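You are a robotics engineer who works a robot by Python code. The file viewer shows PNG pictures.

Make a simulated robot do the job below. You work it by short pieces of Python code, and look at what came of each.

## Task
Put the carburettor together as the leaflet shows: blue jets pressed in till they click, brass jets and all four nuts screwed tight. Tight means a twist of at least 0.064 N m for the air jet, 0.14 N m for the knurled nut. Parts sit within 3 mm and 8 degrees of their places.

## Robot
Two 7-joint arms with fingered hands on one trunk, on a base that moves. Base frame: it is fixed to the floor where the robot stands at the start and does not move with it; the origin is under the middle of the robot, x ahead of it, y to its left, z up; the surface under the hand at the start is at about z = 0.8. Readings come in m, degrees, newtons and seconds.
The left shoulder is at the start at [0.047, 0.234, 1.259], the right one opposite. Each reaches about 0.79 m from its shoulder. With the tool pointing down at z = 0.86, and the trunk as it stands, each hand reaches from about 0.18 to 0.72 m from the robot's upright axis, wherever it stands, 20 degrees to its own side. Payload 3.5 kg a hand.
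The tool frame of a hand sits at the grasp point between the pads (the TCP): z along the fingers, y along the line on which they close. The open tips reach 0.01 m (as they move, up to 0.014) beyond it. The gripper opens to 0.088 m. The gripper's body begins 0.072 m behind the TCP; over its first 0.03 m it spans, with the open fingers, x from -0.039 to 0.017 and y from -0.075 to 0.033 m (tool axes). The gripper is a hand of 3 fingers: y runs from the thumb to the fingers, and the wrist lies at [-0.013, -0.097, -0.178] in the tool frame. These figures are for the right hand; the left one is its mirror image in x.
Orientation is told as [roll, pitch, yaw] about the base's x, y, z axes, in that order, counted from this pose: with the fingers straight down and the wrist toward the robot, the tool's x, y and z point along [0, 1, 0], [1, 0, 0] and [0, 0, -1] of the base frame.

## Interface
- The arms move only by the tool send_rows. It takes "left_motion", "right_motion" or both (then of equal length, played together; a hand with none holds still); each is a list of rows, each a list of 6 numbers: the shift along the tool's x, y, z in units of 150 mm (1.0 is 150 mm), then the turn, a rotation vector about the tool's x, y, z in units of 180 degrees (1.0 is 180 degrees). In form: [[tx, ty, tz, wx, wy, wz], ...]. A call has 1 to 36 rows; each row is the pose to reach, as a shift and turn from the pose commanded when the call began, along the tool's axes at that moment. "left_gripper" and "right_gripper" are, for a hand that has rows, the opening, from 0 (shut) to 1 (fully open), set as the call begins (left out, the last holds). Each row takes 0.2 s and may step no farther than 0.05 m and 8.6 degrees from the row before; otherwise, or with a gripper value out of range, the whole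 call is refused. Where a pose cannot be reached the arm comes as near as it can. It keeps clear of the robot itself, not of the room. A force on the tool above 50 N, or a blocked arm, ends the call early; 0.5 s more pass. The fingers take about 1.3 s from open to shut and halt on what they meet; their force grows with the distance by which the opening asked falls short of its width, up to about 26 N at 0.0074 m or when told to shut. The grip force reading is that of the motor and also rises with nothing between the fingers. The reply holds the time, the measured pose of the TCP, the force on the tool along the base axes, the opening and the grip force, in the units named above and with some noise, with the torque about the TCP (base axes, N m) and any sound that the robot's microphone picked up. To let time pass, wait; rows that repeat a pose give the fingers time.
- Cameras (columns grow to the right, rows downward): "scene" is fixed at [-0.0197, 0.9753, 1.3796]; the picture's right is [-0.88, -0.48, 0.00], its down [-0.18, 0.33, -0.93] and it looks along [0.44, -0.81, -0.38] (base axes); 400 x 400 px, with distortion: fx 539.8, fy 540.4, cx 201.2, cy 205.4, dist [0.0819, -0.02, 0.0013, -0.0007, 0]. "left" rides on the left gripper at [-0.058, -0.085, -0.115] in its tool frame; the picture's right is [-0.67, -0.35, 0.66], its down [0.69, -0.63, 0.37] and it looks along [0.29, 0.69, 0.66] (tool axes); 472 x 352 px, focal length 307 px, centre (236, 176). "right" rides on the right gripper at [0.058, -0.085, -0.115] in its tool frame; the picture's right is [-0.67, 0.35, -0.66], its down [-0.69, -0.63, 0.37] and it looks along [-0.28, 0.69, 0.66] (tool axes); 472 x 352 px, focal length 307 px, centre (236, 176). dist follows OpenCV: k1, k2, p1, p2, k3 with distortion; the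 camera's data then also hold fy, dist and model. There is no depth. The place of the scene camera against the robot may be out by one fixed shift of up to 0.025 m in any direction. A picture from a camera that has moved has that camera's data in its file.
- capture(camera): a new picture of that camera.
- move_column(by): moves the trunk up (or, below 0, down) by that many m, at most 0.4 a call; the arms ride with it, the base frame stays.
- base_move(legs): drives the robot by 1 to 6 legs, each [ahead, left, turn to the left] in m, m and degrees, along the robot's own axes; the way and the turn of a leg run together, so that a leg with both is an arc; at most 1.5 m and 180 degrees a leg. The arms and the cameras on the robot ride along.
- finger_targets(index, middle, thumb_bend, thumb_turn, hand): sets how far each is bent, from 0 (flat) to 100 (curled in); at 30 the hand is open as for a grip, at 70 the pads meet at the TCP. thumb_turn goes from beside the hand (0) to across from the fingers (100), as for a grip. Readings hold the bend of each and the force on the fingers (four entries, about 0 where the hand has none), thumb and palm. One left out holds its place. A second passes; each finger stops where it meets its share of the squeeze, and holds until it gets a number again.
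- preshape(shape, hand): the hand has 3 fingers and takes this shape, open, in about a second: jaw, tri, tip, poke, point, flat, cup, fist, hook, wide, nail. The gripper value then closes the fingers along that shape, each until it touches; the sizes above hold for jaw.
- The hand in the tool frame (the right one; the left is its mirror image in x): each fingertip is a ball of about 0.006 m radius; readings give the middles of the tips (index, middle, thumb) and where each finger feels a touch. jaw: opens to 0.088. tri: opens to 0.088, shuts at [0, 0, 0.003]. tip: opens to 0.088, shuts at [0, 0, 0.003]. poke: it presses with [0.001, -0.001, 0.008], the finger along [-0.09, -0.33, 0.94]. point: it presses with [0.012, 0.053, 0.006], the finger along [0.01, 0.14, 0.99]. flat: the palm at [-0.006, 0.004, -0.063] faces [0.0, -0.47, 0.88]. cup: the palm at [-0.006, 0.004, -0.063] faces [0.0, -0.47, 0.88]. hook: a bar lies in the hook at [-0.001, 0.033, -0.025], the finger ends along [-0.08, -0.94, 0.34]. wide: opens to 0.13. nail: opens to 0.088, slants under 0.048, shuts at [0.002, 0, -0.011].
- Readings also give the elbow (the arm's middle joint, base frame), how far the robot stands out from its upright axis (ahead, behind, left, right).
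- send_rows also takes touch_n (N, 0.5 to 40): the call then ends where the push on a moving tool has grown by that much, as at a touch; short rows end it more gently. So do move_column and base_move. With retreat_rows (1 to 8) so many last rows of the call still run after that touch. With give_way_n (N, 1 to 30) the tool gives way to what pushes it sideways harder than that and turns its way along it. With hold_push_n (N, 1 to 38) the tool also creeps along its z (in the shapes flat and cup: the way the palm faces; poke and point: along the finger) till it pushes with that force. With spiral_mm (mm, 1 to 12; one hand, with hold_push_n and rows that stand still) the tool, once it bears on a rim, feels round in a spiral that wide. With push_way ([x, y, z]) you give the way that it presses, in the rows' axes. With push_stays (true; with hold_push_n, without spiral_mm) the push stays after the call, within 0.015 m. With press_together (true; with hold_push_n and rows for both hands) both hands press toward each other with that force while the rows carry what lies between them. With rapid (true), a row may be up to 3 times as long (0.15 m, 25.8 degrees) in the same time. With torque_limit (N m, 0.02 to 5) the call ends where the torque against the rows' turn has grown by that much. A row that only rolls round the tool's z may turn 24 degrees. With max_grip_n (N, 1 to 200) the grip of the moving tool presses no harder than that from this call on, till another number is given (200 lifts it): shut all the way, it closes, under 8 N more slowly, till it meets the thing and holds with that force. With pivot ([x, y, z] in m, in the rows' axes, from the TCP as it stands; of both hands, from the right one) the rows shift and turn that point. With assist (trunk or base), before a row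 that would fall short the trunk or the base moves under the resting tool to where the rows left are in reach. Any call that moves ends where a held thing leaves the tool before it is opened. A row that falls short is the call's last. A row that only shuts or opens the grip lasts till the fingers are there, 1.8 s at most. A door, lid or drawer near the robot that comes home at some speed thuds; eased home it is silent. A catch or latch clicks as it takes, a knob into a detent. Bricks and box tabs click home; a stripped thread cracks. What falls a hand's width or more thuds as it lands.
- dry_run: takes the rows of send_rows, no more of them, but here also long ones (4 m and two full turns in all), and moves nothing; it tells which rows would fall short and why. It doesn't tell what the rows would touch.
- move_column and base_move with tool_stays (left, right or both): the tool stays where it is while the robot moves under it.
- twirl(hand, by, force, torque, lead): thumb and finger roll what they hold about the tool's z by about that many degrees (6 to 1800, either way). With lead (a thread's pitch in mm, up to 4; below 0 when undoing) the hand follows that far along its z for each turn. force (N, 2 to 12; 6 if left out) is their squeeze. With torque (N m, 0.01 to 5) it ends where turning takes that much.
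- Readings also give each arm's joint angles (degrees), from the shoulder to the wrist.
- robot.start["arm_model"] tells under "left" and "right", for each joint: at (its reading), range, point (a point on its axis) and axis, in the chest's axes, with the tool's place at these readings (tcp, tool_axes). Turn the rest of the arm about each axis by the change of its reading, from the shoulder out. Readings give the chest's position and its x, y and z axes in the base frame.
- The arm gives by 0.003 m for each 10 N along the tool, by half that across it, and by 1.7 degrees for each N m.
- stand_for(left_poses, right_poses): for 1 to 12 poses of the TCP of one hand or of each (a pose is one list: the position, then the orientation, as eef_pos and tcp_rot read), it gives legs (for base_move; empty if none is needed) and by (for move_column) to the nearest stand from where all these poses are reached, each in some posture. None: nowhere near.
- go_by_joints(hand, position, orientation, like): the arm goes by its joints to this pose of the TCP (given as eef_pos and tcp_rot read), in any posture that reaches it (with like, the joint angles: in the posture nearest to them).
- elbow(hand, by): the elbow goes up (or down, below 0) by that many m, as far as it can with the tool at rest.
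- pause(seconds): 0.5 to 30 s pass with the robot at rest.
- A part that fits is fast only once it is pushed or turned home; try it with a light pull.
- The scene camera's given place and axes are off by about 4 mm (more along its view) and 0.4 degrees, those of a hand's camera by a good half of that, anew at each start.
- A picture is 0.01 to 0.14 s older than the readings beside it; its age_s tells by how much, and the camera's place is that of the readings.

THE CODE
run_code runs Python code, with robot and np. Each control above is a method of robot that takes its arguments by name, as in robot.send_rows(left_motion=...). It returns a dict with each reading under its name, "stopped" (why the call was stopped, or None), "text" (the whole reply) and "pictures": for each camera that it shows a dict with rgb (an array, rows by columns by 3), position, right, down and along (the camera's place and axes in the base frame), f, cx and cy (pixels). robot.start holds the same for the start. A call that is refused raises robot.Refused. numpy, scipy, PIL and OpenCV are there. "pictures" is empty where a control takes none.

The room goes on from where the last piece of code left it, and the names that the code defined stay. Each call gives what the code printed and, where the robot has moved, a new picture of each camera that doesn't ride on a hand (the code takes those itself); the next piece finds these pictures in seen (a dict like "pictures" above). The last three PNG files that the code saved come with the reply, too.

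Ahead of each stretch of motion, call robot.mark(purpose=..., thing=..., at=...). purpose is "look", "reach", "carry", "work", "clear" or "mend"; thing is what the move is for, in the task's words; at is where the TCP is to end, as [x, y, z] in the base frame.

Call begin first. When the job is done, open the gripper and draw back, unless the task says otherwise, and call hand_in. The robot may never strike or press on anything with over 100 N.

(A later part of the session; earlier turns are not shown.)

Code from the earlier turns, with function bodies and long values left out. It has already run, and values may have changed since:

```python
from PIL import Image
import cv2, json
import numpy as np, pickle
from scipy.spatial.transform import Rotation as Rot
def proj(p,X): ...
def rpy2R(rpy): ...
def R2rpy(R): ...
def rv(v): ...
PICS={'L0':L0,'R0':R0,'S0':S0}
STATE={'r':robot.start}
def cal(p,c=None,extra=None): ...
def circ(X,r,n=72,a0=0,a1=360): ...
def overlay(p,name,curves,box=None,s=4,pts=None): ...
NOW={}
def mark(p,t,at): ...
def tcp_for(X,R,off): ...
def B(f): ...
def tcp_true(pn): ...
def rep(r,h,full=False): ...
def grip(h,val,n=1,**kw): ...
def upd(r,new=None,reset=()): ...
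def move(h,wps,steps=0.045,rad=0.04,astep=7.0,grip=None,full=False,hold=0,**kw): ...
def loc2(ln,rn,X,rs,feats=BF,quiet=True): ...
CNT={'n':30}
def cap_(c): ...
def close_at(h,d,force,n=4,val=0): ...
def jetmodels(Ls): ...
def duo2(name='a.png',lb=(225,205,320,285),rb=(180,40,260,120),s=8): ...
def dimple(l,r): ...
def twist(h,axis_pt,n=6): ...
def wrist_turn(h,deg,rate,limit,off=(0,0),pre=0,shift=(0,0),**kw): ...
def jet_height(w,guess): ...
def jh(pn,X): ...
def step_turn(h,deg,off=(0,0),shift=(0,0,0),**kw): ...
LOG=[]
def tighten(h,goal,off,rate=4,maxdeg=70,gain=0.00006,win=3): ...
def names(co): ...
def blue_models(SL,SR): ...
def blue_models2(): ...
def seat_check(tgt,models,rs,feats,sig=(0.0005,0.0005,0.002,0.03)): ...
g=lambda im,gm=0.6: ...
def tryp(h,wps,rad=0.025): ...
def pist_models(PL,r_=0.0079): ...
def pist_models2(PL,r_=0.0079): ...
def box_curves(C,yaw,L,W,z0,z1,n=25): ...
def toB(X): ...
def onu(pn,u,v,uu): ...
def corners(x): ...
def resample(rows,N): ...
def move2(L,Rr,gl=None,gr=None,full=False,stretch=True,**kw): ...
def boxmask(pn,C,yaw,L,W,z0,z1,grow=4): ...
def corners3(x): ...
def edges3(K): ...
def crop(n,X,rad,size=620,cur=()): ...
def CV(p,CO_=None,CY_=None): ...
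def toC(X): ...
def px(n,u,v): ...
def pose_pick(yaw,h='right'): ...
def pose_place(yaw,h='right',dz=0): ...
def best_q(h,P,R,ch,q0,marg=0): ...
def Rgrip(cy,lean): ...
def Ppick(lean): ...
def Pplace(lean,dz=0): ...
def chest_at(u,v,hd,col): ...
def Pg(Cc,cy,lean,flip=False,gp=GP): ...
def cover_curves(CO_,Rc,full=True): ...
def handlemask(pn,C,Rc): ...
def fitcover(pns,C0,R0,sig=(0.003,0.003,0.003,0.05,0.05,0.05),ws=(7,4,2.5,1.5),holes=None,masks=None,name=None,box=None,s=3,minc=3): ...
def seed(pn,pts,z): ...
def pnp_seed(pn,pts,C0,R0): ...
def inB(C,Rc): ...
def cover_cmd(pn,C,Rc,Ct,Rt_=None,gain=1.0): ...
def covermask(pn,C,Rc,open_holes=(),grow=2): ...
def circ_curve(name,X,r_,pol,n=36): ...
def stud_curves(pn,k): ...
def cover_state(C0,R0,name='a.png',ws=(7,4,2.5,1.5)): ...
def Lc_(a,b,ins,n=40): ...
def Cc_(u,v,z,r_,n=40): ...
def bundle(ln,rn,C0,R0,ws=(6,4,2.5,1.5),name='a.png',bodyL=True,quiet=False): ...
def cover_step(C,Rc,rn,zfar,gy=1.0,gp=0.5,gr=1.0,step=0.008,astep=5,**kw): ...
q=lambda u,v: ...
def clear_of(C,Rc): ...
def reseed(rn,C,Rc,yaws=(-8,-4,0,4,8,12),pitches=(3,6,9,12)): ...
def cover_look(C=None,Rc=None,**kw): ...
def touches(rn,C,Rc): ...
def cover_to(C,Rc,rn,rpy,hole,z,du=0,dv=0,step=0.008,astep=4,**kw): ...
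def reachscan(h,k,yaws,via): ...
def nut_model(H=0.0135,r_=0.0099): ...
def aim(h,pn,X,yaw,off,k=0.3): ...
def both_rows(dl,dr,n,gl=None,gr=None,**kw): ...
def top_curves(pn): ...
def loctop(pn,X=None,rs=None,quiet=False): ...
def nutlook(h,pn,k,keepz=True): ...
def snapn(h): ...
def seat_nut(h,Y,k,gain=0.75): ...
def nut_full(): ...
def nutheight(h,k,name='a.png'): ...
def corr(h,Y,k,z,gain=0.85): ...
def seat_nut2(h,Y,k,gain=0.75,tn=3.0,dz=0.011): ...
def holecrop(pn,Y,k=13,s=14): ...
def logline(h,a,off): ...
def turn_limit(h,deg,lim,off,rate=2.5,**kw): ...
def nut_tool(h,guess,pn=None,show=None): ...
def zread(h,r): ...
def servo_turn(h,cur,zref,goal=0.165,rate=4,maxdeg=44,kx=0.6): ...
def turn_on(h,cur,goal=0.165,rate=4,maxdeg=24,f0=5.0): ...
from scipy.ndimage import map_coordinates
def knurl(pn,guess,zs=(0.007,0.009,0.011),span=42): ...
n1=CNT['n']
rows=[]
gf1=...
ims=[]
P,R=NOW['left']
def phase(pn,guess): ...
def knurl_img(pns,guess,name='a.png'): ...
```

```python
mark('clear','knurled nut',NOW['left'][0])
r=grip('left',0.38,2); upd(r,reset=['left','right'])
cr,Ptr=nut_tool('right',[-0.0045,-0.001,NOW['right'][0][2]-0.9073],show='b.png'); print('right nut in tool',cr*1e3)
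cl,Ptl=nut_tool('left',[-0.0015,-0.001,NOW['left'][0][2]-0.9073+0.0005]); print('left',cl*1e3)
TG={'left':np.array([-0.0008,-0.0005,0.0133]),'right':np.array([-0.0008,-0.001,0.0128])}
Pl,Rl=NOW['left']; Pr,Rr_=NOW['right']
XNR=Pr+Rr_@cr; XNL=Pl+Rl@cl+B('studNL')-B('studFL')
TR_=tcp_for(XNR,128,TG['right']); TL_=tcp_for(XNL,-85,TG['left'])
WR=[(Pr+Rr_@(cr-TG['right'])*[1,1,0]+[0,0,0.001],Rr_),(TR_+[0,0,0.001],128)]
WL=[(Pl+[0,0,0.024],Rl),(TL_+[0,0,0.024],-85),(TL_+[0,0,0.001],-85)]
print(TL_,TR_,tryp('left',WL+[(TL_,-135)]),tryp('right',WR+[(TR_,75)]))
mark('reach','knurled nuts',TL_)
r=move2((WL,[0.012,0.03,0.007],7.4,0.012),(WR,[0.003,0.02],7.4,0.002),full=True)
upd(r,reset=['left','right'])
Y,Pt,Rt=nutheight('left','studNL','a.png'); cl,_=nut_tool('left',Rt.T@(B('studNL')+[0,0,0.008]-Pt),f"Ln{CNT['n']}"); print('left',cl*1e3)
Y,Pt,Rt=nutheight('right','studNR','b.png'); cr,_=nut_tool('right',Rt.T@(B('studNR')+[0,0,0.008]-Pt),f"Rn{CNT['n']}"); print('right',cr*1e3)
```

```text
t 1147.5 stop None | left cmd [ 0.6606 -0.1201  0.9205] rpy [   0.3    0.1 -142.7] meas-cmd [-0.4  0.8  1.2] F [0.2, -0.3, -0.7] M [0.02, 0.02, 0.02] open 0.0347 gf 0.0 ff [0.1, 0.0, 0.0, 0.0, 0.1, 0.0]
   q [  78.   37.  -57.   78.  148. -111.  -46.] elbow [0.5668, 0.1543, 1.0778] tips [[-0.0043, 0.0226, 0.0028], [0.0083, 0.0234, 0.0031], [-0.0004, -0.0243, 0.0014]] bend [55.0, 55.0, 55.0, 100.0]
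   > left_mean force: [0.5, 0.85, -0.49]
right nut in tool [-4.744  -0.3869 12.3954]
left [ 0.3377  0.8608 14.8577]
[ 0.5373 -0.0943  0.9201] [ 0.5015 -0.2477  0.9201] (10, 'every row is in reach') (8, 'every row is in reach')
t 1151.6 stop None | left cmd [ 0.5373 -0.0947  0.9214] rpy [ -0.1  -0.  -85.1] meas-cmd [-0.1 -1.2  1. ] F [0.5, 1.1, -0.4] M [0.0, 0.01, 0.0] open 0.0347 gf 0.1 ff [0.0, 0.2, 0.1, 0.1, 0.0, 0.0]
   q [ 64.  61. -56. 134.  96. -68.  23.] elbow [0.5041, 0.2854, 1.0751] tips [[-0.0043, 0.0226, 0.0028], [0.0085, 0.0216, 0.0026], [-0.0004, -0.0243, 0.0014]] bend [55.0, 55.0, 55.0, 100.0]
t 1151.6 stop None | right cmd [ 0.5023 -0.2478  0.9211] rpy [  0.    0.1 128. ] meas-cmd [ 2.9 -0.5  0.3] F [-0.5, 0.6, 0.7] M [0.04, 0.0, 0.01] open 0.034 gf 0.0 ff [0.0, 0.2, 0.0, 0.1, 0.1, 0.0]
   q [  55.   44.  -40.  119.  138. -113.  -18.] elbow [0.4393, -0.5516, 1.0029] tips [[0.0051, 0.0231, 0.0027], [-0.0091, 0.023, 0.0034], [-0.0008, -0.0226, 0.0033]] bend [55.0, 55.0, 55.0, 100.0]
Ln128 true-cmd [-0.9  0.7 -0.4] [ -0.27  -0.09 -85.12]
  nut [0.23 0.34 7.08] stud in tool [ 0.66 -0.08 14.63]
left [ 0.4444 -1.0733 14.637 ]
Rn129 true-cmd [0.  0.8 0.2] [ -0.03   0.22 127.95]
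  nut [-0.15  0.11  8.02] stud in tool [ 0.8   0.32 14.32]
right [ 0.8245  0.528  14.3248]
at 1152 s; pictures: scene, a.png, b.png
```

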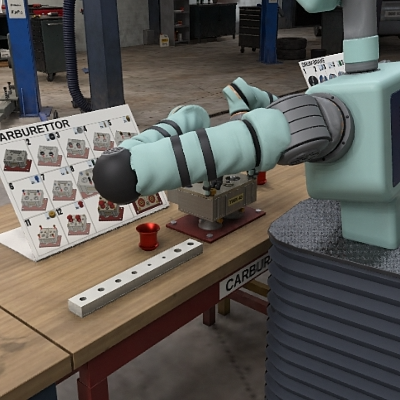

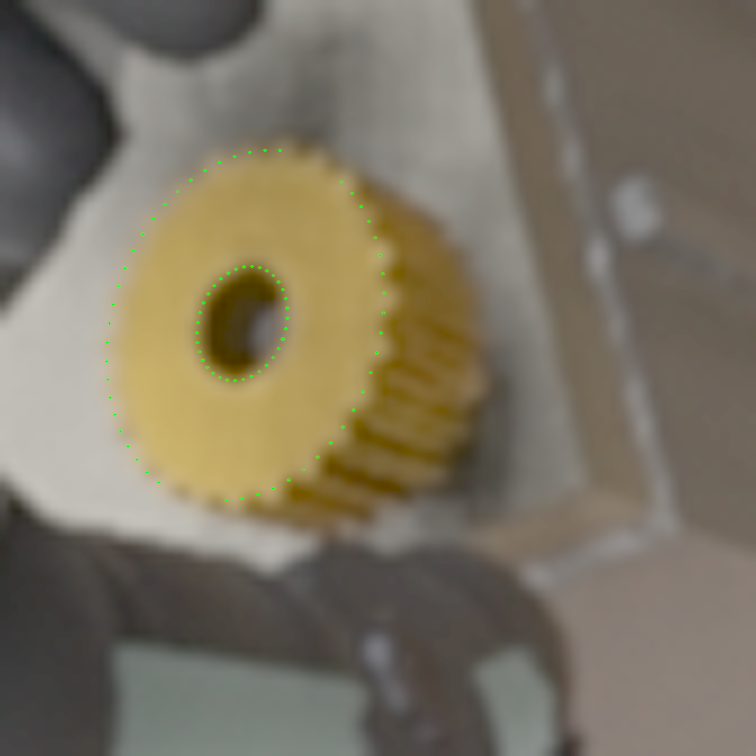

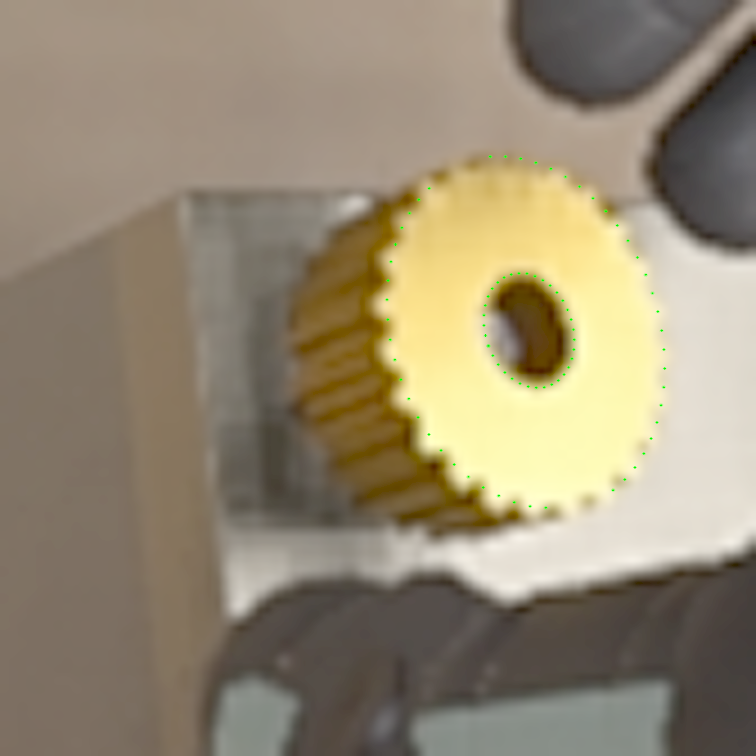

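```python
def tight3(h,cur,goal=0.178,win=4,rate=4,maxdeg=52,force=22):
    tg=TG[h]; cur=np.array(cur); zref=zread(h,STATE['r']); z0=cur[2]; R=NOW[h][1]
    d=np.array([0.3*(cur[0]-tg[0]),0.6*(cur[1]-tg[1]),0.8*(cur[2]-tg[2])])
    r=close_at(h,R@d,force,n=7); LOG.clear(); a=0; zf=z0; sh=d; pns=[]
    while True:
        zf=zf-sh[2]*0.7; zf+=0.4*(z0+zread(h,r)-zref-zf)
        cur,_=nut_tool(h,np.r_[cur[:2],zf]); pns.append(f"{h[0].upper()}n{CNT['n']}"); tw,lag,Ft=logline(h,a,cur[:2]); print('        nut in tool',np.round(cur*1e3,1))
        lagm=max(l[2] for l in LOG)
        if r['stopped'] or lagm-lag>13 or lag>30 or np.linalg.norm(Ft)>16 or abs(cur[0]-tg[0])>0.004: print('abort'); break
        if 'crack' in r['text']: print(r['text']); break
        if len(LOG)>win and np.mean([l[1] for l in LOG[-win:]])>=goal: print('goal',np.mean([l[1] for l in LOG[-win:]])); break
        if a>=maxdeg: break
        e=cur[0]-tg[0]; sx=np.clip(0.5*np.sign(e)*max(abs(e)-0.0004,0),-0.0007,0.0007)
        if sx*Ft[0]<0 and abs(Ft[0])>7: sx=0
        if abs(Ft[0])>10: sx=np.sign(Ft[0])*0.0003
        sh=np.r_[sx,np.clip(np.sign(Ft[1])*max(abs(Ft[1])-2,0)*0.00012,-0.0004,0.0004),np.clip(0.3*(zf-tg[2]),-0.0004,0.0004)]
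        rt=rate if tw<0.13 else rate*0.75
        r=step_turn(h,rt,cur[:2],shift=sh); a+=rt
    upd(STATE['r'],reset=[h]); return pns,cur
mark('work','knurled nut',NOW['left'][0])
pns,cur=tight3('left',[0.0005,-0.0006,0.0146])
knurl_img(pns,cur)
```

```text
t 1153.4 stop None | left cmd [ 0.5376 -0.0955  0.9208] rpy [ -0.2  -0.1 -85.2] meas-cmd [-0.2  1.2 -1.9] F [-1.6, 1.6, 0.4] M [0.03, 0.0, 0.01] open 0.0142 gf 17.1 ff [9.0, 3.5, 0.0, 0.1, 12.4, 0.0]
   q [ 63.  61. -56. 134.  96. -68.  22.] elbow [0.4999, 0.2853, 1.0793] tips [[-0.0049, 0.0118, 0.0035], [0.0096, 0.0096, 0.0024], [-0.0013, -0.0141, 0.0014]] bend [66.0, 68.0, 63.0, 100.0]
   > left_mean force: [-0.27, 0.54, 0.21]
   > left_touch: [[-0.0028, 0.0094, 0.003], [0.0059, 0.0081, 0.0022], [0.0003, -0.01, 0.0021]]
    0 t 1153.4 tw  0.011 lag   8.4 Ftool [-1.5 -1.7 -0.4] idx [-4.9 11.8  3.5] mid [9.6 9.6 2.4] th [ -1.3 -14.1   1.4] gf 17.1 ff [9.0, 3.5, 0.0, 0.1, 12.4, 0.0] None
        nut in tool [ 0.3  0.7 12.8]
    4 t 1154.1 tw  0.113 lag   3.4 Ftool [-2.3 -2.8 -0.5] idx [-9.6 10.7  3.5] mid [9.  7.9 2.7] th [ -1.6 -12.7   1.5] gf 22.0 ff [12.3, 5.9, 0.1, 0.1, 19.8, 0.0] None
        nut in tool [-1.  -0.  12.3]
    8 t 1154.8 tw -0.036 lag   6.5 Ftool [-10.   -6.4   1. ] idx [-8.6  7.2  1.6] mid [8.7 9.8 3.7] th [ -2.3 -12.1   2.1] gf 22.4 ff [17.5, 11.8, 0.0, 0.0, 18.0, 0.0] None
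        nut in tool [-0.9  0.8 12. ]
   12 t 1155.4 tw -0.077 lag  14.3 Ftool [-11.6  -2.    3.3] idx [-6.6  6.4  2. ] mid [10.9 10.5  2.5] th [ -2.9 -11.4   1.4] gf 21.8 ff [13.8, 8.7, 0.1, 0.0, 18.0, 0.0] None
        nut in tool [ 2.8 -0.1 12.3]
   16 t 1156.1 tw -0.134 lag  13.6 Ftool [-16.9   1.    4.6] idx [-2.   8.2  1.8] mid [ 8.2 11.2  2.6] th [ -1.9 -11.    1.5] gf 22.5 ff [25.7, 13.1, 0.1, 0.0, 18.7, 0.1] None
        nut in tool [ 4.6 -0.5 13. ]
abort
Ln130 yaw -85.2 amp 1.08 nut angle mod 15 1.9
Ln131 yaw -89.0 amp 0.87 nut angle mod 15 9.3
Ln132 yaw -93.3 amp 0.91 nut angle mod 15 11.4
Ln133 yaw -97.4 amp 3.95 nut angle mod 15 6.3
Ln134 yaw -101.5 amp 1.4 nut angle mod 15 2.0
at 1156 s; pictures: scene, a.png
```

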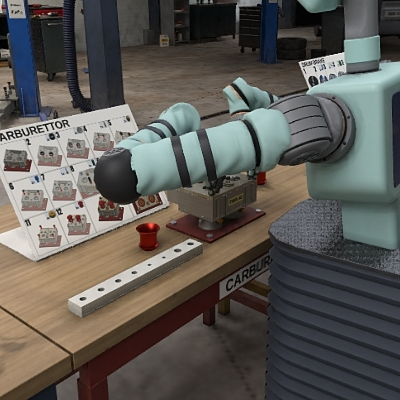

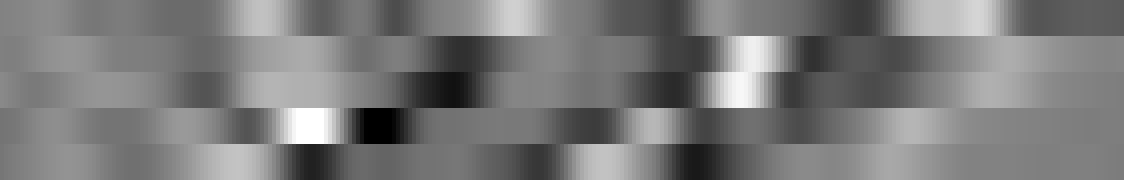

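```python
mark('mend','knurled nut',NOW['left'][0])
r=grip('left',0.38,2); upd(r,reset=['left']); rep(r,'left',True)
Y,Pt,Rt=nutheight('left','studNL','b.png'); pl=f"Ln{CNT['n']}"; s=Rt.T@(B('studNL')+[0,0,0.008]-Pt); cl,_=nut_tool('left',s,pl); print('left',cl*1e3)
for pn in ('Ln72','Ln73','Ln74','Ln128',pl):
    Pt,Rt=tcp_true(pn); knurl_img([pn],Rt.T@(B('studNL')+[0,0,0.0075]-Pt),'c.png')
```

```text
t 1158.9 stop None | left cmd [ 0.532  -0.0949  0.9215] rpy [  -0.4   -0.4 -101.6] meas-cmd [ 0.1 -2.  -0.9] F [0.1, 0.1, 0.5] M [-0.03, 0.0, 0.0] open 0.0331 gf 0.0 ff [0.1, 0.1, 0.0, 0.1, 0.1, 0.1]
   q [ 64.  59. -56. 129. 111. -71.   0.] elbow [0.5089, 0.2784, 1.0746] tips [[-0.0052, 0.0233, 0.0045], [0.0086, 0.0235, 0.003], [-0.0001, -0.023, 0.0024]] bend [54.0, 55.0, 54.0, 100.0]
   > left_mean force: [-2.79, -2.26, 0.64]
t 1158.9 stop None | left cmd [ 0.5321 -0.0969  0.9206] rpy [  -0.7   -0.5 -101.8] meas-cmd [0. 0. 0.] F [0.1, 0.1, 0.5] M [-0.03, 0.0, 0.0] open 0.0331 gf 0.0 ff [0.1, 0.1, 0.0, 0.1, 0.1, 0.1]
   q [ 64.  59. -56. 129. 111. -71.   0.] elbow [0.5089, 0.2784, 1.0746] tips [[-0.0052, 0.0233, 0.0045], [0.0086, 0.0235, 0.003], [-0.0001, -0.023, 0.0024]] bend [54.0, 55.0, 54.0, 100.0]
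   > left_mean force: [-2.79, -2.26, 0.64]
Ln135 true-cmd [-0.7  0.5 -0.7] [  -0.74   -0.49 -101.83]
  nut [0.28 0.15 6.91] stud in tool [ 5.3  -2.47 12.46]
left [ 4.9416 -3.4661 12.4633]
Ln72 yaw -144.4 amp 3.17 nut angle mod 15 0.2
Ln73 yaw -88.1 amp 0.63 nut angle mod 15 3.3
Ln74 yaw -120.0 amp 0.99 nut angle mod 15 11.7
Ln128 yaw -85.1 amp 0.98 nut angle mod 15 12.1
Ln135 yaw -101.8 amp 0.62 nut angle mod 15 2.4
at 1159 s; pictures: scene, b.png, c.png
```

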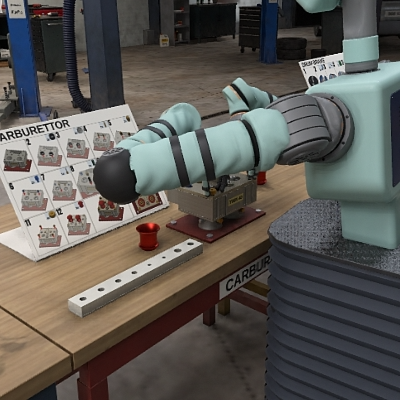

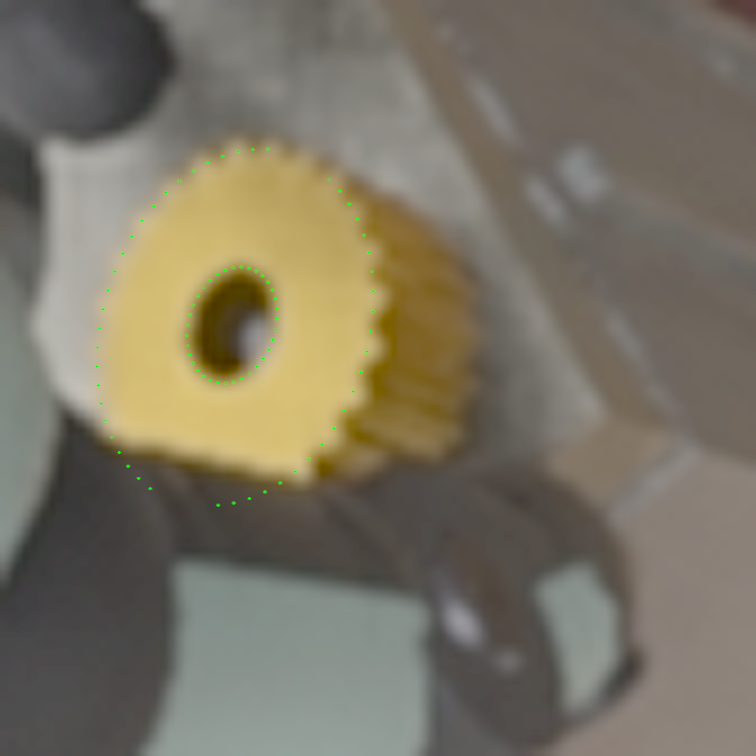

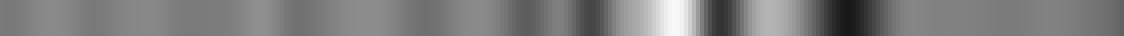

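```python
TG['left']=np.array([-0.0020,-0.0005,0.0133])
Pc,Rc=aim('left',pl,B('studNL')+[0,0,0.008],-90,TG['left']+[0.0008,0,0.0003])
P,R=NOW['left']; print(P,Pc,R2rpy(Rc))
mark('mend','knurled nut',Pc)
r=move('left',[(P+(Pc-P)*0.7+[0,0,0.001],R),(Pc,Rc)],0.004,rad=0.001,astep=6,full=True)
Y,Pt,Rt=nutheight('left','studNL','b.png'); pl=f"Ln{CNT['n']}"; s=Rt.T@(B('studNL')+[0,0,0.008]-Pt); cl,_=nut_tool('left',s-[0,0,0.0005],pl); print('left',cl*1e3)
```

```text
[ 0.5321 -0.0969  0.9206] [ 0.5386 -0.096   0.9215] [  0.0586  -0.02   -90.0155]
   !! off command by [0.005  0.0022 0.0004]
t 1163.6 stop None | left cmd [ 0.5386 -0.096   0.9215] rpy [  0.1  -0.  -90. ] meas-cmd [5.  2.2 0.4] F [1.0, 0.8, 1.0] M [0.02, 0.0, 0.01] open 0.0334 gf 0.1 ff [0.0, 0.0, 0.0, 0.1, 0.0, 0.0]
   q [ 65.  61. -56. 132. 101. -68.  15.] elbow [0.5039, 0.2859, 1.0821] tips [[-0.0052, 0.0233, 0.0045], [0.0086, 0.0235, 0.003], [-0.0001, -0.023, 0.0024]] bend [54.0, 55.0, 54.0, 100.0]
Ln136 true-cmd [4.8 3.7 1.2] [  0.37   0.48 -89.62]
  nut [0.2  0.2  6.85] stud in tool [-6.59  2.95 15.21]
left [-7.0932  1.5644 14.7323]
at 1164 s; pictures: scene, b.png
```

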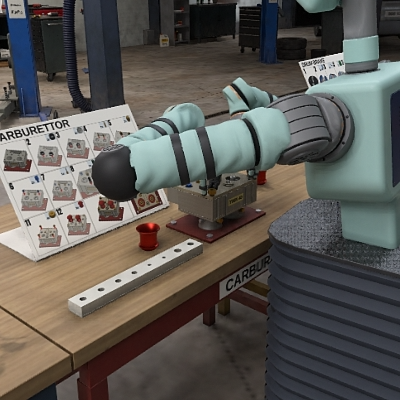

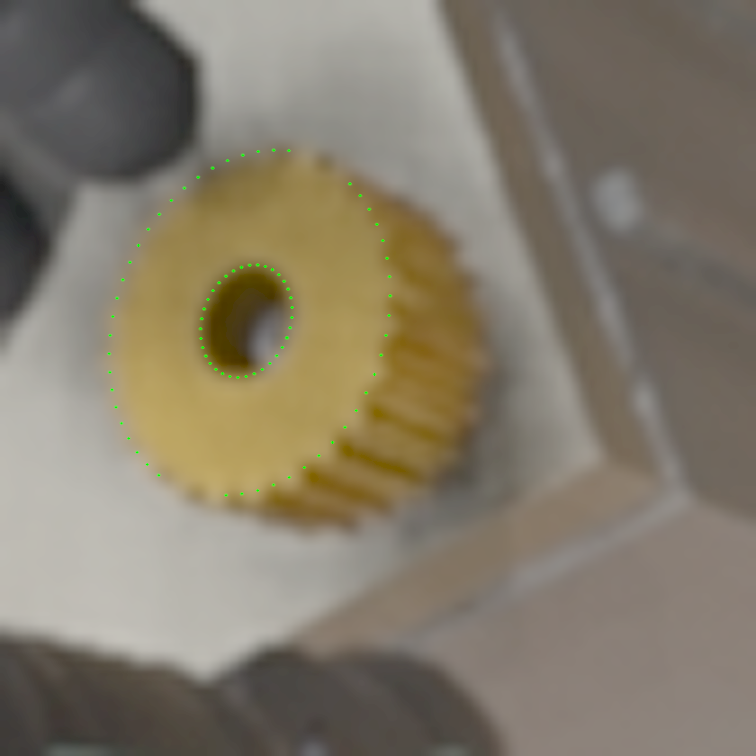

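```python
upd(STATE['r'],reset=['left'])
P,R=NOW['left']; d=np.array([-0.0068,0.0022,0.0150])-TG['left']
Rc=rv(-0.7*Rot.from_matrix(tcp_true(pl)[1]@rpy2R([0,0,-89.62]).T).as_rotvec())@R
mark('mend','knurled nut',P+R@d)
r=move('left',[(P+R@(0.85*d),Rc)],0.003,full=True)
Y,Pt,Rt=nutheight('left','studNL','b.png'); pl=f"Ln{CNT['n']}"; s=Rt.T@(B('studNL')+[0,0,0.008]-Pt); cl,_=nut_tool('left',s,pl); print('left',cl*1e3)
```

```text
t 1164.3 stop None | left cmd [ 0.5396 -0.0959  0.9204] rpy [  0.2   0.2 -89.6] meas-cmd [0.3 0.6 0. ] F [0.5, -0.4, 0.4] M [0.0, -0.01, -0.03] open 0.0334 gf 0.1 ff [0.0, 0.0, 0.1, 0.0, 0.0, 0.0]
   q [ 65.  61. -57. 132.  99. -68.  16.] elbow [0.5038, 0.2854, 1.0821] tips [[-0.0052, 0.0233, 0.0045], [0.0086, 0.0235, 0.003], [-0.0001, -0.023, 0.0024]] bend [54.0, 55.0, 54.0, 100.0]
Ln137 true-cmd [0.3 1.7 1.3] [  0.52   0.15 -89.24]
  nut [0.27 0.25 7.06] stud in tool [-3.19  0.84 14.38]
left [-3.3556 -0.1127 14.3915]
at 1164 s; pictures: scene, b.png
```

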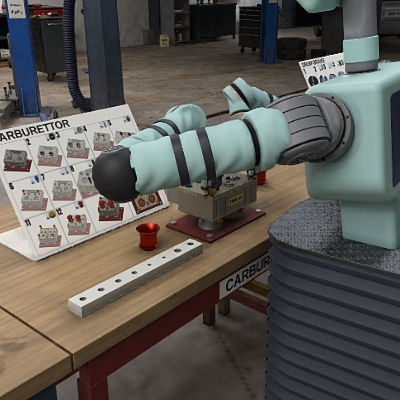

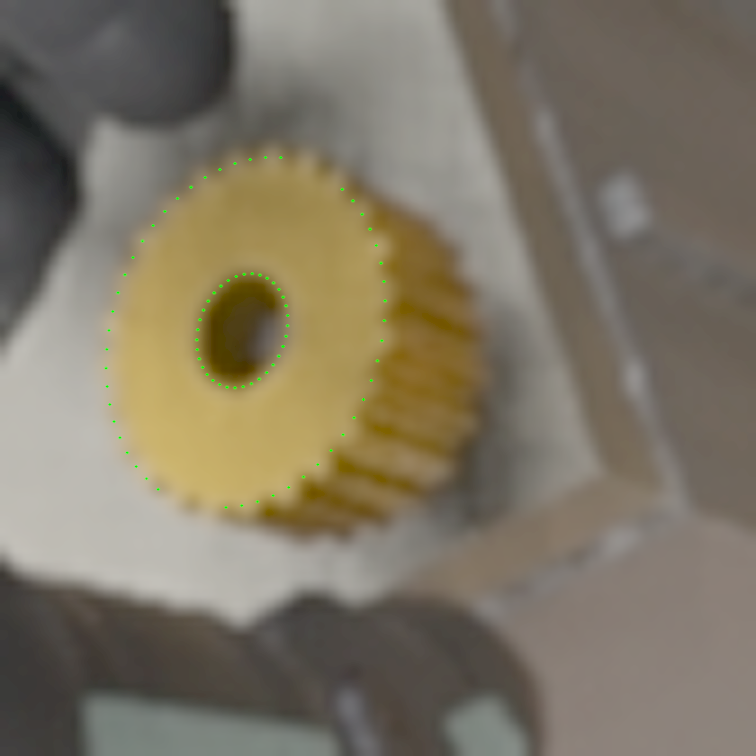

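```python
def steps3(h,cur,goal,win=4,rate=4,maxdeg=28,tx=-0.0015,fmax=7,new=True,**kw):
    tg=TG[h]; cur=np.array(cur); r=STATE['r']; zref=zread(h,r); z0=cur[2]; a=0; zf=z0; sh=np.zeros(3); pns=[]; LOG.clear()
    while True:
        zf=zf-sh[2]*0.7; zf+=0.3*(z0+zread(h,r)-zref-zf)
        cur,_=nut_tool(h,np.r_[cur[:2],zf]); pns.append(f"{h[0].upper()}n{CNT['n']}"); tw,lag,Ft=logline(h,a,cur[:2]); print('        nut in tool',np.round(cur*1e3,1))
        lagm=max(l[2] for l in LOG)
        if r['stopped'] or lagm-lag>13 or lag>30 or np.linalg.norm(Ft)>15 or Ft[0]<-7 or abs(cur[0]-tx)>0.003: print('abort'); break
        if 'crack' in r['text']: print(r['text']); break
        if len(LOG)>=win and np.mean([l[1] for l in LOG[-win:]])>=goal: print('goal',np.mean([l[1] for l in LOG[-win:]])); break
        if a>=maxdeg: break
        e=cur[0]-tx; sx=np.clip(0.5*np.sign(e)*max(abs(e)-0.0003,0),-0.0007,0.0007)
        if sx*Ft[0]<0 and abs(Ft[0])>fmax: sx=0
        if Ft[0]>10: sx=0.0003
        sh=np.r_[sx,np.clip(np.sign(Ft[1])*max(abs(Ft[1])-2,0)*0.00012,-0.0004,0.0004),np.clip(0.3*(zf-tg[2]),-0.0003,0.0003)]
        r=step_turn(h,rate,cur[:2],shift=sh,**kw); kw={}; a+=rate
    return pns,cur
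mark('work','knurled nut',NOW['left'][0])
R=NOW['left'][1]
r=close_at('left',R@np.array([-0.0014,0.0003,0.0006]),16,n=7)
pns,cur=steps3('left',[-0.002,-0.0003,0.0135],0.125,win=3,maxdeg=28)
knurl_img(pns,cur)
```

```text
t 1166.0 stop None | left cmd [ 0.5382 -0.0961  0.9198] rpy [  0.3   0.2 -89.5] meas-cmd [-0.1  0.5  0.2] F [-0.2, 0.3, -0.2] M [-0.01, -0.03, 0.0] open 0.0108 gf 10.8 ff [8.1, 2.0, 0.1, 0.0, 9.3, 0.0]
   q [ 64.  61. -57. 133.  99. -68.  17.] elbow [0.5038, 0.2833, 1.0803] tips [[-0.0048, 0.0111, 0.0045], [0.0109, 0.0066, 0.0029], [0.0011, -0.0146, 0.0017]] bend [65.0, 70.0, 63.0, 100.0]
   > left_mean force: [-0.27, -0.76, -0.22]
   > left_touch: [[-0.004, 0.0082, 0.0051], [0.0054, 0.0054, 0.0031], [-0.0011, -0.0108, 0.0017]]
    0 t 1166.0 tw  0.000 lag   4.8 Ftool [-0.2 -0.3  0.2] idx [-4.8 11.1  4.5] mid [10.9  6.6  2.9] th [  1.1 -14.6   1.7] gf 10.8 ff [8.1, 2.0, 0.1, 0.0, 9.3, 0.0] None
        nut in tool [-1.6 -1.  13.5]
    4 t 1166.7 tw  0.016 lag   5.3 Ftool [ 2.6 -1.5 -0.1] idx [-6.1 11.2  4.9] mid [10.4  6.2  1.8] th [  0.1 -13.2   3. ] gf 12.0 ff [7.7, 2.2, 0.0, 0.1, 10.0, 0.1] None
        nut in tool [-2.4 -1.  13.6]
    8 t 1167.4 tw  0.086 lag   5.3 Ftool [ 3.5 -1.6  0.2] idx [-6.1 11.2  4.9] mid [10.4  6.2  1.8] th [  0.1 -13.2   3. ] gf 16.0 ff [10.8, 4.4, 0.0, 0.1, 14.2, 0.0] None
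        nut in tool [-1.7 -0.9 13.5]
   12 t 1168.0 tw  0.050 lag   4.9 Ftool [ 3.5 -2.5 -1.2] idx [-7.5 10.2  4.6] mid [8.7 5.6 1.4] th [ -1.3 -14.1   3.3] gf 15.7 ff [11.2, 3.6, 0.1, 0.0, 15.3, 0.0] None
        nut in tool [-2.7 -0.9 13.4]
   16 t 1168.7 tw  0.104 lag   7.2 Ftool [ 5.2 -2.7 -0.8] idx [-7.5 10.2  4.6] mid [8.7 5.6 1.4] th [ -2.1 -13.5   2.9] gf 16.2 ff [11.9, 6.3, 0.0, 0.1, 15.6, 0.0] None
        nut in tool [-3.2 -1.  13.6]
   20 t 1169.3 tw  0.078 lag  11.0 Ftool [ 4.3 -2.  -1.2] idx [-3.5 10.1  2.8] mid [9.4 6.5 3. ] th [ -1.7 -15.6   2.8] gf 15.9 ff [12.8, 4.5, 0.0, 0.1, 16.9, 0.1] None
        nut in tool [-1.6 -1.1 13.9]
   24 t 1169.8 tw  0.129 lag   7.3 Ftool [ 4.3 -2.6 -2.1] idx [-6.8 10.4  3.5] mid [9.4 6.5 3. ] th [ -1.8 -15.6   2. ] gf 15.6 ff [12.2, 3.6, 0.0, 0.1, 16.6, 0.1] None
        nut in tool [-1.8 -0.9 13.9]
   28 t 1170.3 tw  0.144 lag   8.5 Ftool [ 2.5 -1.  -0.9] idx [-5.9 10.   3.5] mid [9.4 6.5 3. ] th [ -1.8 -15.6   2. ] gf 15.8 ff [12.6, 4.1, 0.0, 0.0, 15.9, 0.0] None
        nut in tool [-1.6 -1.  13.8]
Ln138 yaw -89.4 amp 0.19 nut angle mod 15 0.9
Ln139 yaw -93.3 amp 1.48 nut angle mod 15 12.2
Ln140 yaw -97.5 amp 1.35 nut angle mod 15 13.5
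Ln141 yaw -101.1 amp 0.52 nut angle mod 15 3.7
Ln142 yaw -105.0 amp 0.57 nut angle mod 15 0.1
Ln143 yaw -109.2 amp 1.06 nut angle mod 15 0.4
Ln144 yaw -113.2 amp 1.48 nut angle mod 15 0.2
Ln145 yaw -117.1 amp 1.29 nut angle mod 15 14.4
at 1170 s; pictures: scene, a.png
```

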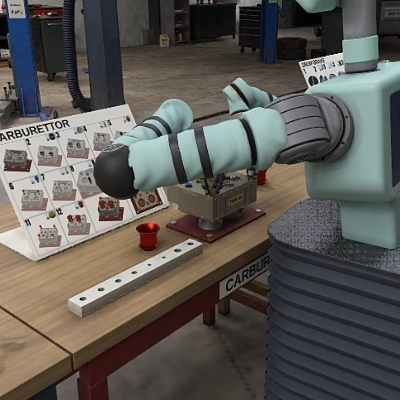

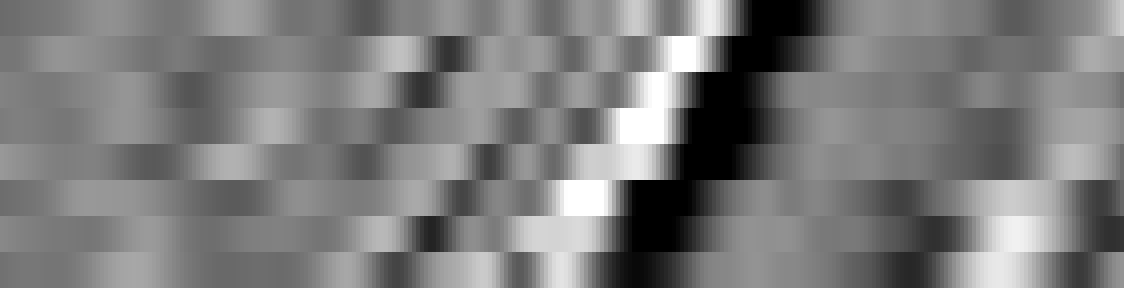

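```python
pns,cur=steps3('left',cur,0.178,win=4,rate=3.5,maxdeg=28,max_grip_n=21)
knurl_img(pns,cur); print(STATE['r']['left_joint angles'])
```

```text
0 t 1170.3 tw  0.144 lag   8.5 Ftool [ 2.5 -1.  -0.9] idx [-5.9 10.   3.5] mid [9.4 6.5 3. ] th [ -1.8 -15.6   2. ] gf 15.8 ff [12.6, 4.1, 0.0, 0.0, 15.9, 0.0] None
        nut in tool [-1.7 -1.  13.8]
    4 t 1171.0 tw  0.052 lag   6.8 Ftool [ 0.7 -3.2 -1.4] idx [-7.4  9.6  3.2] mid [9.4 6.5 3. ] th [ -1.8 -15.6   2. ] gf 20.9 ff [13.6, 10.5, 0.1, 0.0, 20.5, 0.1] None
        nut in tool [-0.5 -1.  13.4]
    7 t 1171.6 tw  0.110 lag   7.0 Ftool [-1.3 -1.9 -0.7] idx [-5.7  8.8  3.1] mid [9.4 6.5 3. ] th [ -0.9 -14.8   2.2] gf 21.3 ff [15.1, 10.7, 0.1, 0.0, 20.5, 0.0] None
        nut in tool [-0.7 -1.1 13.1]
   10 t 1172.1 tw  0.141 lag  12.5 Ftool [-0.  -1.1 -1.2] idx [-5.7  8.8  3.1] mid [9.4 6.5 3. ] th [ -3.  -14.2   2.3] gf 20.9 ff [15.7, 11.1, 0.0, 0.0, 21.1, 0.0] None
        nut in tool [-1.3 -1.4 12.8]
   14 t 1172.7 tw  0.150 lag  12.4 Ftool [-1.8 -1.1 -1.8] idx [-5.4 10.7  2.9] mid [9.4 6.5 3. ] th [ -3.  -14.2   2.3] gf 21.6 ff [16.1, 11.8, 0.1, 0.0, 21.7, 0.1] None
        nut in tool [-1.3 -0.9 13. ]
   18 t 1173.2 tw  0.179 lag  12.4 Ftool [-3.3 -2.3 -0.8] idx [-5.4 10.7  2.9] mid [9.4 6.5 3. ] th [ -3.  -14.2   2.3] gf 21.2 ff [15.1, 11.9, 0.0, 0.0, 22.7, 0.1] None
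        nut in tool [-1.3 -1.1 13.1]
   21 t 1173.8 tw  0.201 lag  12.4 Ftool [1.8 0.8 0.8] idx [-5.4 10.7  2.9] mid [9.4 6.5 3. ] th [ -3.  -14.2   2.3] gf 20.7 ff [15.1, 14.3, 0.0, 0.0, 21.0, 0.0] None
        nut in tool [-1.1 -1.  13.2]
   24 t 1174.3 tw  0.199 lag  10.4 Ftool [-1.5  0.3  0.3] idx [-5.4 10.7  2.9] mid [8.9 7.1 3.8] th [ -2.6 -14.9   2.3] gf 21.2 ff [16.0, 13.7, 0.1, 0.1, 21.9, 0.1] None
        nut in tool [-0.7 -0.6 13.4]
goal 0.18222381353830547
Ln146 yaw -117.1 amp 1.22 nut angle mod 15 14.5
Ln147 yaw -120.7 amp 0.34 nut angle mod 15 1.2
Ln148 yaw -124.1 amp 1.26 nut angle mod 15 1.1
Ln149 yaw -127.7 amp 1.38 nut angle mod 15 14.9
Ln150 yaw -131.3 amp 2.18 nut angle mod 15 2.2
Ln151 yaw -134.6 amp 2.25 nut angle mod 15 4.7
Ln152 yaw -138.1 amp 2.47 nut angle mod 15 6.7
Ln153 yaw -141.4 amp 2.57 nut angle mod 15 10.4
[71.2, 50.3, -59.1, 113.9, 138.7, -92.9, -35.4]
at 1174 s; pictures: scene, a.png
```

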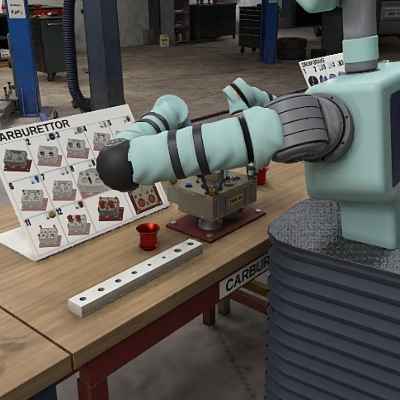

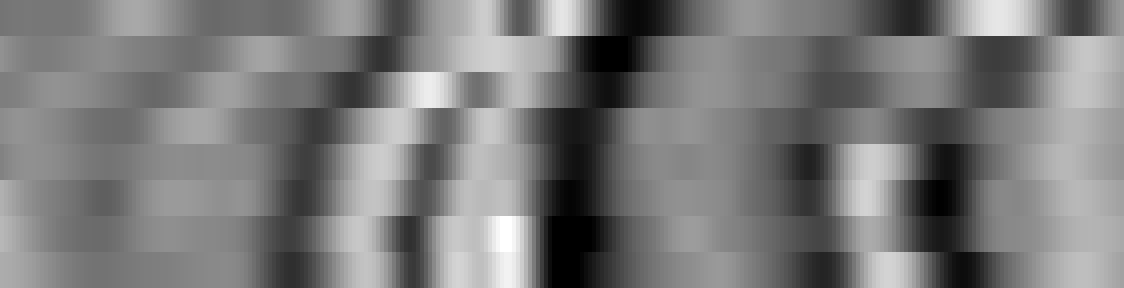

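```python
mark('clear','knurled nut',NOW['left'][0])
r=grip('left',0.40,2); upd(r,reset=['left'])
TG['right']=np.array([-0.0015,-0.001,0.0128])
mark('work','knurled nut',NOW['right'][0])
R=NOW['right'][1]
r=close_at('right',R@np.array([0.0017,0.001,0.0013]),16,n=7)
pns,cur=steps3('right',[-0.0012,-0.0006,0.013],0.125,win=2,maxdeg=24,tx=-0.0012)
knurl_img(pns,cur)
```

```text
t 1175.9 stop None | left cmd [ 0.5361 -0.0968  0.9193] rpy [   0.1    0.3 -142. ] meas-cmd [ 0.8 -0.1  0.7] F [-1.3, -0.5, 0.1] M [0.04, 0.04, 0.04] open 0.0356 gf 0.0 ff [0.0, 0.0, 0.1, 0.1, 0.0, 0.0]
   q [ 71.  50. -59. 114. 139. -93. -36.] elbow [0.5378, 0.2304, 1.0744] tips [[-0.0058, 0.0244, 0.0033], [0.0087, 0.0243, 0.0031], [0.0004, -0.0245, 0.0022]] bend [54.0, 54.0, 53.0, 100.0]
   > left_mean force: [-0.06, 0.37, 0.02]
t 1177.8 stop None | right cmd [ 0.5031 -0.2484  0.9202] rpy [  0.    0.2 127.9] meas-cmd [-0.4  0.3  0.2] F [1.2, -0.9, -1.1] M [0.0, -0.04, 0.0] open 0.014 gf 11.1 ff [4.5, 2.7, 0.1, 0.0, 9.1, 0.2]
   q [  55.   44.  -40.  119.  138. -112.  -18.] elbow [0.4384, -0.5485, 1.003] tips [[0.0064, 0.011, 0.0029], [-0.009, 0.0099, 0.0023], [-0.0006, -0.0147, 0.0016]] bend [66.0, 67.0, 63.0, 100.0]
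   > right_mean force: [0.12, -0.13, 0.36]
   > right_touch: [[0.003, 0.0074, 0.0026], [-0.0057, 0.007, 0.0025], [-0.0004, -0.0094, 0.002]]
    0 t 1177.8 tw -0.001 lag  -1.6 Ftool [-0.4 -1.4  1.1] idx [ 6.4 11.   2.9] mid [-9.   9.9  2.3] th [ -0.6 -14.7   1.6] gf 11.1 ff [4.5, 2.7, 0.1, 0.0, 9.1, 0.2] None
        nut in tool [ 0.4 -0.7 13. ]
    4 t 1178.4 tw -0.031 lag  -2.8 Ftool [-1.4 -2.2 -0.4] idx [ 6.4 11.8  1.4] mid [-10.1  10.    2.4] th [ -0.6 -14.7   1.6] gf 13.5 ff [4.9, 3.8, 0.1, 0.0, 10.2, 0.0] None
        nut in tool [ 0.  -1.  12.7]
    8 t 1179.1 tw  0.010 lag  -0.2 Ftool [-1.2 -1.6 -0.5] idx [ 6.4 11.8  1.4] mid [-9.2  9.8  3.2] th [ -1.3 -13.4   2.1] gf 15.7 ff [6.4, 5.1, 0.0, 0.0, 11.4, 0.0] None
        nut in tool [-0.5 -0.7 12.8]
   12 t 1179.8 tw  0.019 lag  -1.2 Ftool [-3.5 -1.8 -0.7] idx [ 5.6 11.4  2.3] mid [-9.2  9.8  3.2] th [ -1.3 -13.5   2.2] gf 16.1 ff [8.1, 7.7, 0.1, 0.1, 14.7, 0.1] None
        nut in tool [-0.9 -0.7 12.8]
   16 t 1180.4 tw  0.070 lag   0.8 Ftool [-0.9 -1.  -0.7] idx [5.5 9.4 2.1] mid [-9.2  9.8  3.2] th [ -2.2 -14.3   2. ] gf 16.1 ff [11.6, 7.5, 0.1, 0.0, 15.2, 0.1] None
        nut in tool [-1.4 -1.  12.6]
   20 t 1181.0 tw  0.146 lag  -1.7 Ftool [-1.8  1.7 -0.6] idx [ 4.7 11.5  2.4] mid [-9.  11.4  2.9] th [ -1.4 -13.4   1.5] gf 15.9 ff [12.5, 7.7, 0.0, 0.0, 14.7, 0.0] None
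        nut in tool [-1.6 -0.6 12.7]
   24 t 1181.6 tw  0.119 lag  -3.4 Ftool [-0.1  1.4 -0.7] idx [ 5.4 12.1  3. ] mid [-9.9 10.2  3.1] th [ -0.8 -13.    2.4] gf 16.4 ff [10.3, 5.1, 0.0, 0.1, 14.1, 0.0] None
        nut in tool [-0.5  0.  12.7]
goal 0.13272001195743355
Rn154 yaw 128.0 amp 2.16 nut angle mod 15 3.3
Rn155 yaw 124.0 amp 3.64 nut angle mod 15 3.8
Rn156 yaw 120.2 amp 3.45 nut angle mod 15 3.9
Rn157 yaw 116.1 amp 3.66 nut angle mod 15 3.6
Rn158 yaw 112.1 amp 3.76 nut angle mod 15 4.6
Rn159 yaw 108.1 amp 2.62 nut angle mod 15 4.2
Rn160 yaw 103.8 amp 3.03 nut angle mod 15 4.2
at 1182 s; pictures: scene, a.png
```

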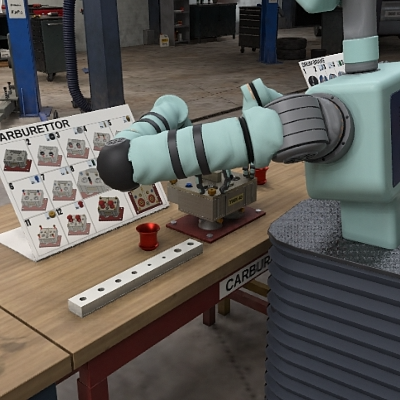

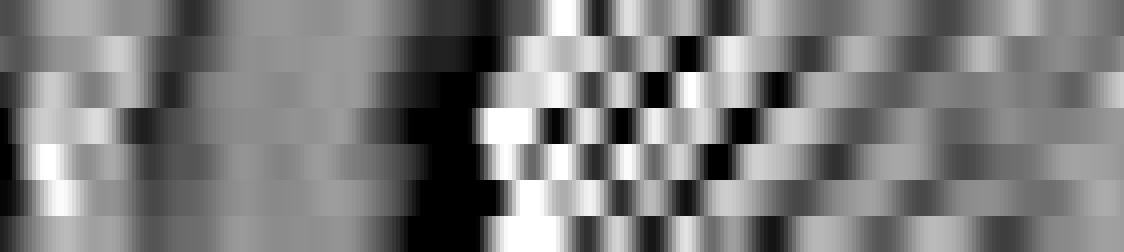

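```python
pns,cur=steps3('right',cur,0.178,win=3,rate=3.5,maxdeg=31,tx=-0.0010,max_grip_n=21)
knurl_img(pns,cur); print(STATE['r']['right_joint angles'])
```

```text
0 t 1181.6 tw  0.119 lag  -3.4 Ftool [-0.1  1.4 -0.7] idx [ 5.4 12.1  3. ] mid [-9.9 10.2  3.1] th [ -0.8 -13.    2.4] gf 16.4 ff [10.3, 5.1, 0.0, 0.1, 14.1, 0.0] None
        nut in tool [-0.5  0.  12.7]
    4 t 1182.2 tw  0.159 lag  -2.4 Ftool [-3.3  1.8  0.6] idx [ 3.7 11.2  2.9] mid [-9.5  9.7  3. ] th [ -1.9 -13.5   2.1] gf 21.2 ff [13.1, 6.4, 0.1, 0.0, 19.1, 0.1] None
        nut in tool [-0.6 -0.1 12.7]
    7 t 1182.8 tw  0.171 lag  -3.7 Ftool [-4.3  1.3 -0.3] idx [ 4.7 11.5  2.7] mid [-10.4  10.2   2.1] th [ -1.3 -12.9   1.7] gf 20.9 ff [13.6, 6.8, 0.1, 0.0, 20.6, 0.0] None
        nut in tool [ 0.2  0.1 12.8]
   10 t 1183.4 tw  0.191 lag  -0.0 Ftool [-5.5 -0.5 -0.5] idx [ 5.8 11.5  3.3] mid [-10.4  10.2   2.1] th [ -2.3 -13.1   2.1] gf 20.3 ff [13.2, 6.4, 0.1, 0.0, 21.4, 0.1] None
        nut in tool [-0.   0.1 13. ]
   14 t 1184.2 tw  0.194 lag  -2.0 Ftool [-7.   0.4 -0.5] idx [ 4.8 12.   3.8] mid [-10.    9.5   1.5] th [ -1.8 -12.2   1.1] gf 20.9 ff [17.9, 8.2, 0.0, 0.1, 22.5, 0.0] None
        nut in tool [ 0.3  0.6 12.7]
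abort
Rn161 yaw 103.8 amp 2.98 nut angle mod 15 4.3
Rn162 yaw 100.8 amp 4.2 nut angle mod 15 4.9
Rn163 yaw 97.3 amp 5.1 nut angle mod 15 5.9
Rn164 yaw 93.7 amp 3.81 nut angle mod 15 5.5
Rn165 yaw 90.0 amp 5.55 nut angle mod 15 6.5
[45.5, 48.9, -33.5, 133.0, 112.0, -96.0, 10.4]
at 1184 s; pictures: scene, a.png
```

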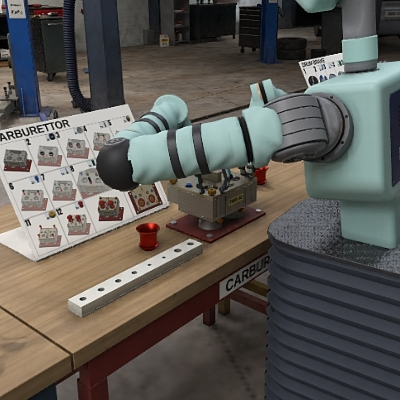

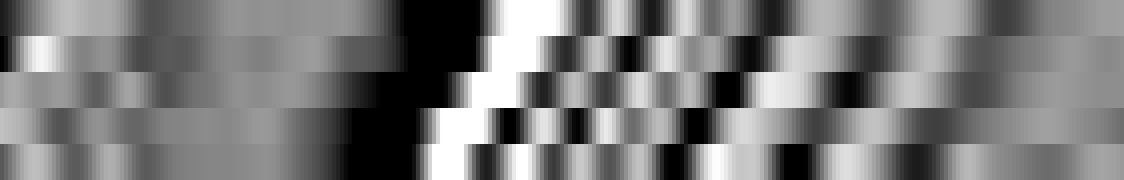

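```python
mark('clear','knurled nut',NOW['right'][0])
r=grip('right',0.40,2); upd(r,reset=['right'])
TRU={'L':np.array([0.635,0.033,0.7993]),'R':np.array([0.583,-0.497,0.7993])}
cand=[]
for k in PICS:
    try: p=cal(k)
    except Exception: continue
    if PICS[k]['cam']=='scene': continue
    for t,X in TRU.items():
        pts=np.array([X+[0,0,0.0],X+[0,0,0.058]]); d=(pts-p['position'])@p['along']
        if d.min()<0.05: continue
        uv=proj(p,pts)
        if (uv[:,0]>15).all() and (uv[:,0]<457).all() and (uv[:,1]>15).all() and (uv[:,1]<337).all():
            c=uv.mean(0).astype(int); a=p['rgb'][max(c[1]-12,0):c[1]+12,max(c[0]-12,0):c[0]+12].astype(float)
            red=((a[...,0]>1.8*a[...,1])&(a[...,0]>50)).mean(); v=p['position']-pts.mean(0)
            if red>0.6: cand.append((round(float(np.linalg.norm(v)),3),k,t,round(float(np.degrees(np.arctan2(v[2],np.hypot(*v[:2])))))))
cand.sort(); print(cand[:60])
```

```text
t 1186.2 stop None | right cmd [ 0.5014 -0.2488  0.9203] rpy [-0.1  0.2 89.9] meas-cmd [ 2.3 -0.1 -0.3] F [-1.4, -0.7, -0.5] M [0.01, 0.01, 0.03] open 0.0359 gf 0.0 ff [0.0, 0.0, 0.1, 0.0, 0.0, 0.1]
   q [ 46.  49. -34. 133. 112. -96.  10.] elbow [0.396, -0.5822, 0.9883] tips [[0.0046, 0.0241, 0.0024], [-0.0099, 0.0241, 0.0024], [0.0002, -0.0244, 0.0018]] bend [54.0, 54.0, 52.0, 100.0]
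   > right_mean force: [2.98, 0.25, -0.12]
[(0.22, 'L58', 'L', 34), (0.221, 'L59', 'L', 34), (0.224, 'L56', 'L', 34), (0.225, 'L57', 'L', 34), (0.36, 'R71', 'L', 31), (0.511, 'Ln111', 'R', 24), (0.511, 'Ln112', 'R', 24), (0.515, 'Ln113', 'R', 24), (0.518, 'Ln114', 'R', 23), (0.521, 'Ln115', 'R', 23), (0.523, 'Ln116', 'R', 23), (0.526, 'Ln117', 'R', 23), (0.528, 'Ln70', 'R', 23), (0.529, 'Ln68', 'R', 23), (0.53, 'Ln65', 'R', 23), (0.531, 'Ln63', 'R', 24), (0.532, 'Ln61', 'R', 24), (0.535, 'R0', 'R', 45), (0.538, 'Ln73', 'R', 23), (0.539, 'L87', 'R', 25), (0.539, 'Ln131', 'R', 23), (0.539, 'Ln138', 'R', 23), (0.54, 'Ln137', 'R', 23), (0.541, 'Ln136', 'R', 23), (0.541, 'Ln139', 'R', 23), (0.543, 'Ln132', 'R', 22), (0.543, 'Ln140', 'R', 22), (0.546, 'Ln133', 'R', 22)]
at 1186 s; pictures: scene
```

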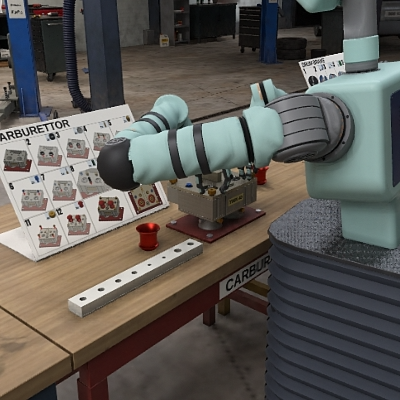

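```python
X=TRU['L']
cs=[circ(X+[0,0,0.058],0.030,48),circ(X,0.019,40)]
ims=[g(crop(k,X+[0,0,0.029],0.05,700,cs),0.55) for k in ('L58','R71')]
Image.fromarray(np.hstack(ims)).save('a.png')
k=[q for q in PICS if q in ('Ln75','Ln76','Ln77','Ln79')]; print(k)
Image.fromarray(g(overlay('Ln75',None,cs,box=(340,0,472,110),s=7),0.55)).save('b.png')
ims=[g(crop(k,TRU['R']+[0,0,0.029],0.05,500,[circ(TRU['R']+[0,0,0.058],0.030,48),circ(TRU['R'],0.019,40)]),0.55) for k in ('Ln111','Ln137','R0')]
Image.fromarray(np.hstack(ims)).save('c.png')
```

```text
L58 (163, 32) 4.93
R71 (188, 25) 7.778
['Ln75', 'Ln77', 'Ln79']
Ln111 (178, 7) 7.812
Ln137 (146, 43) 8.333
R0 (198, 171) 8.929
at 1186 s; pictures: a.png, b.png, c.png
```

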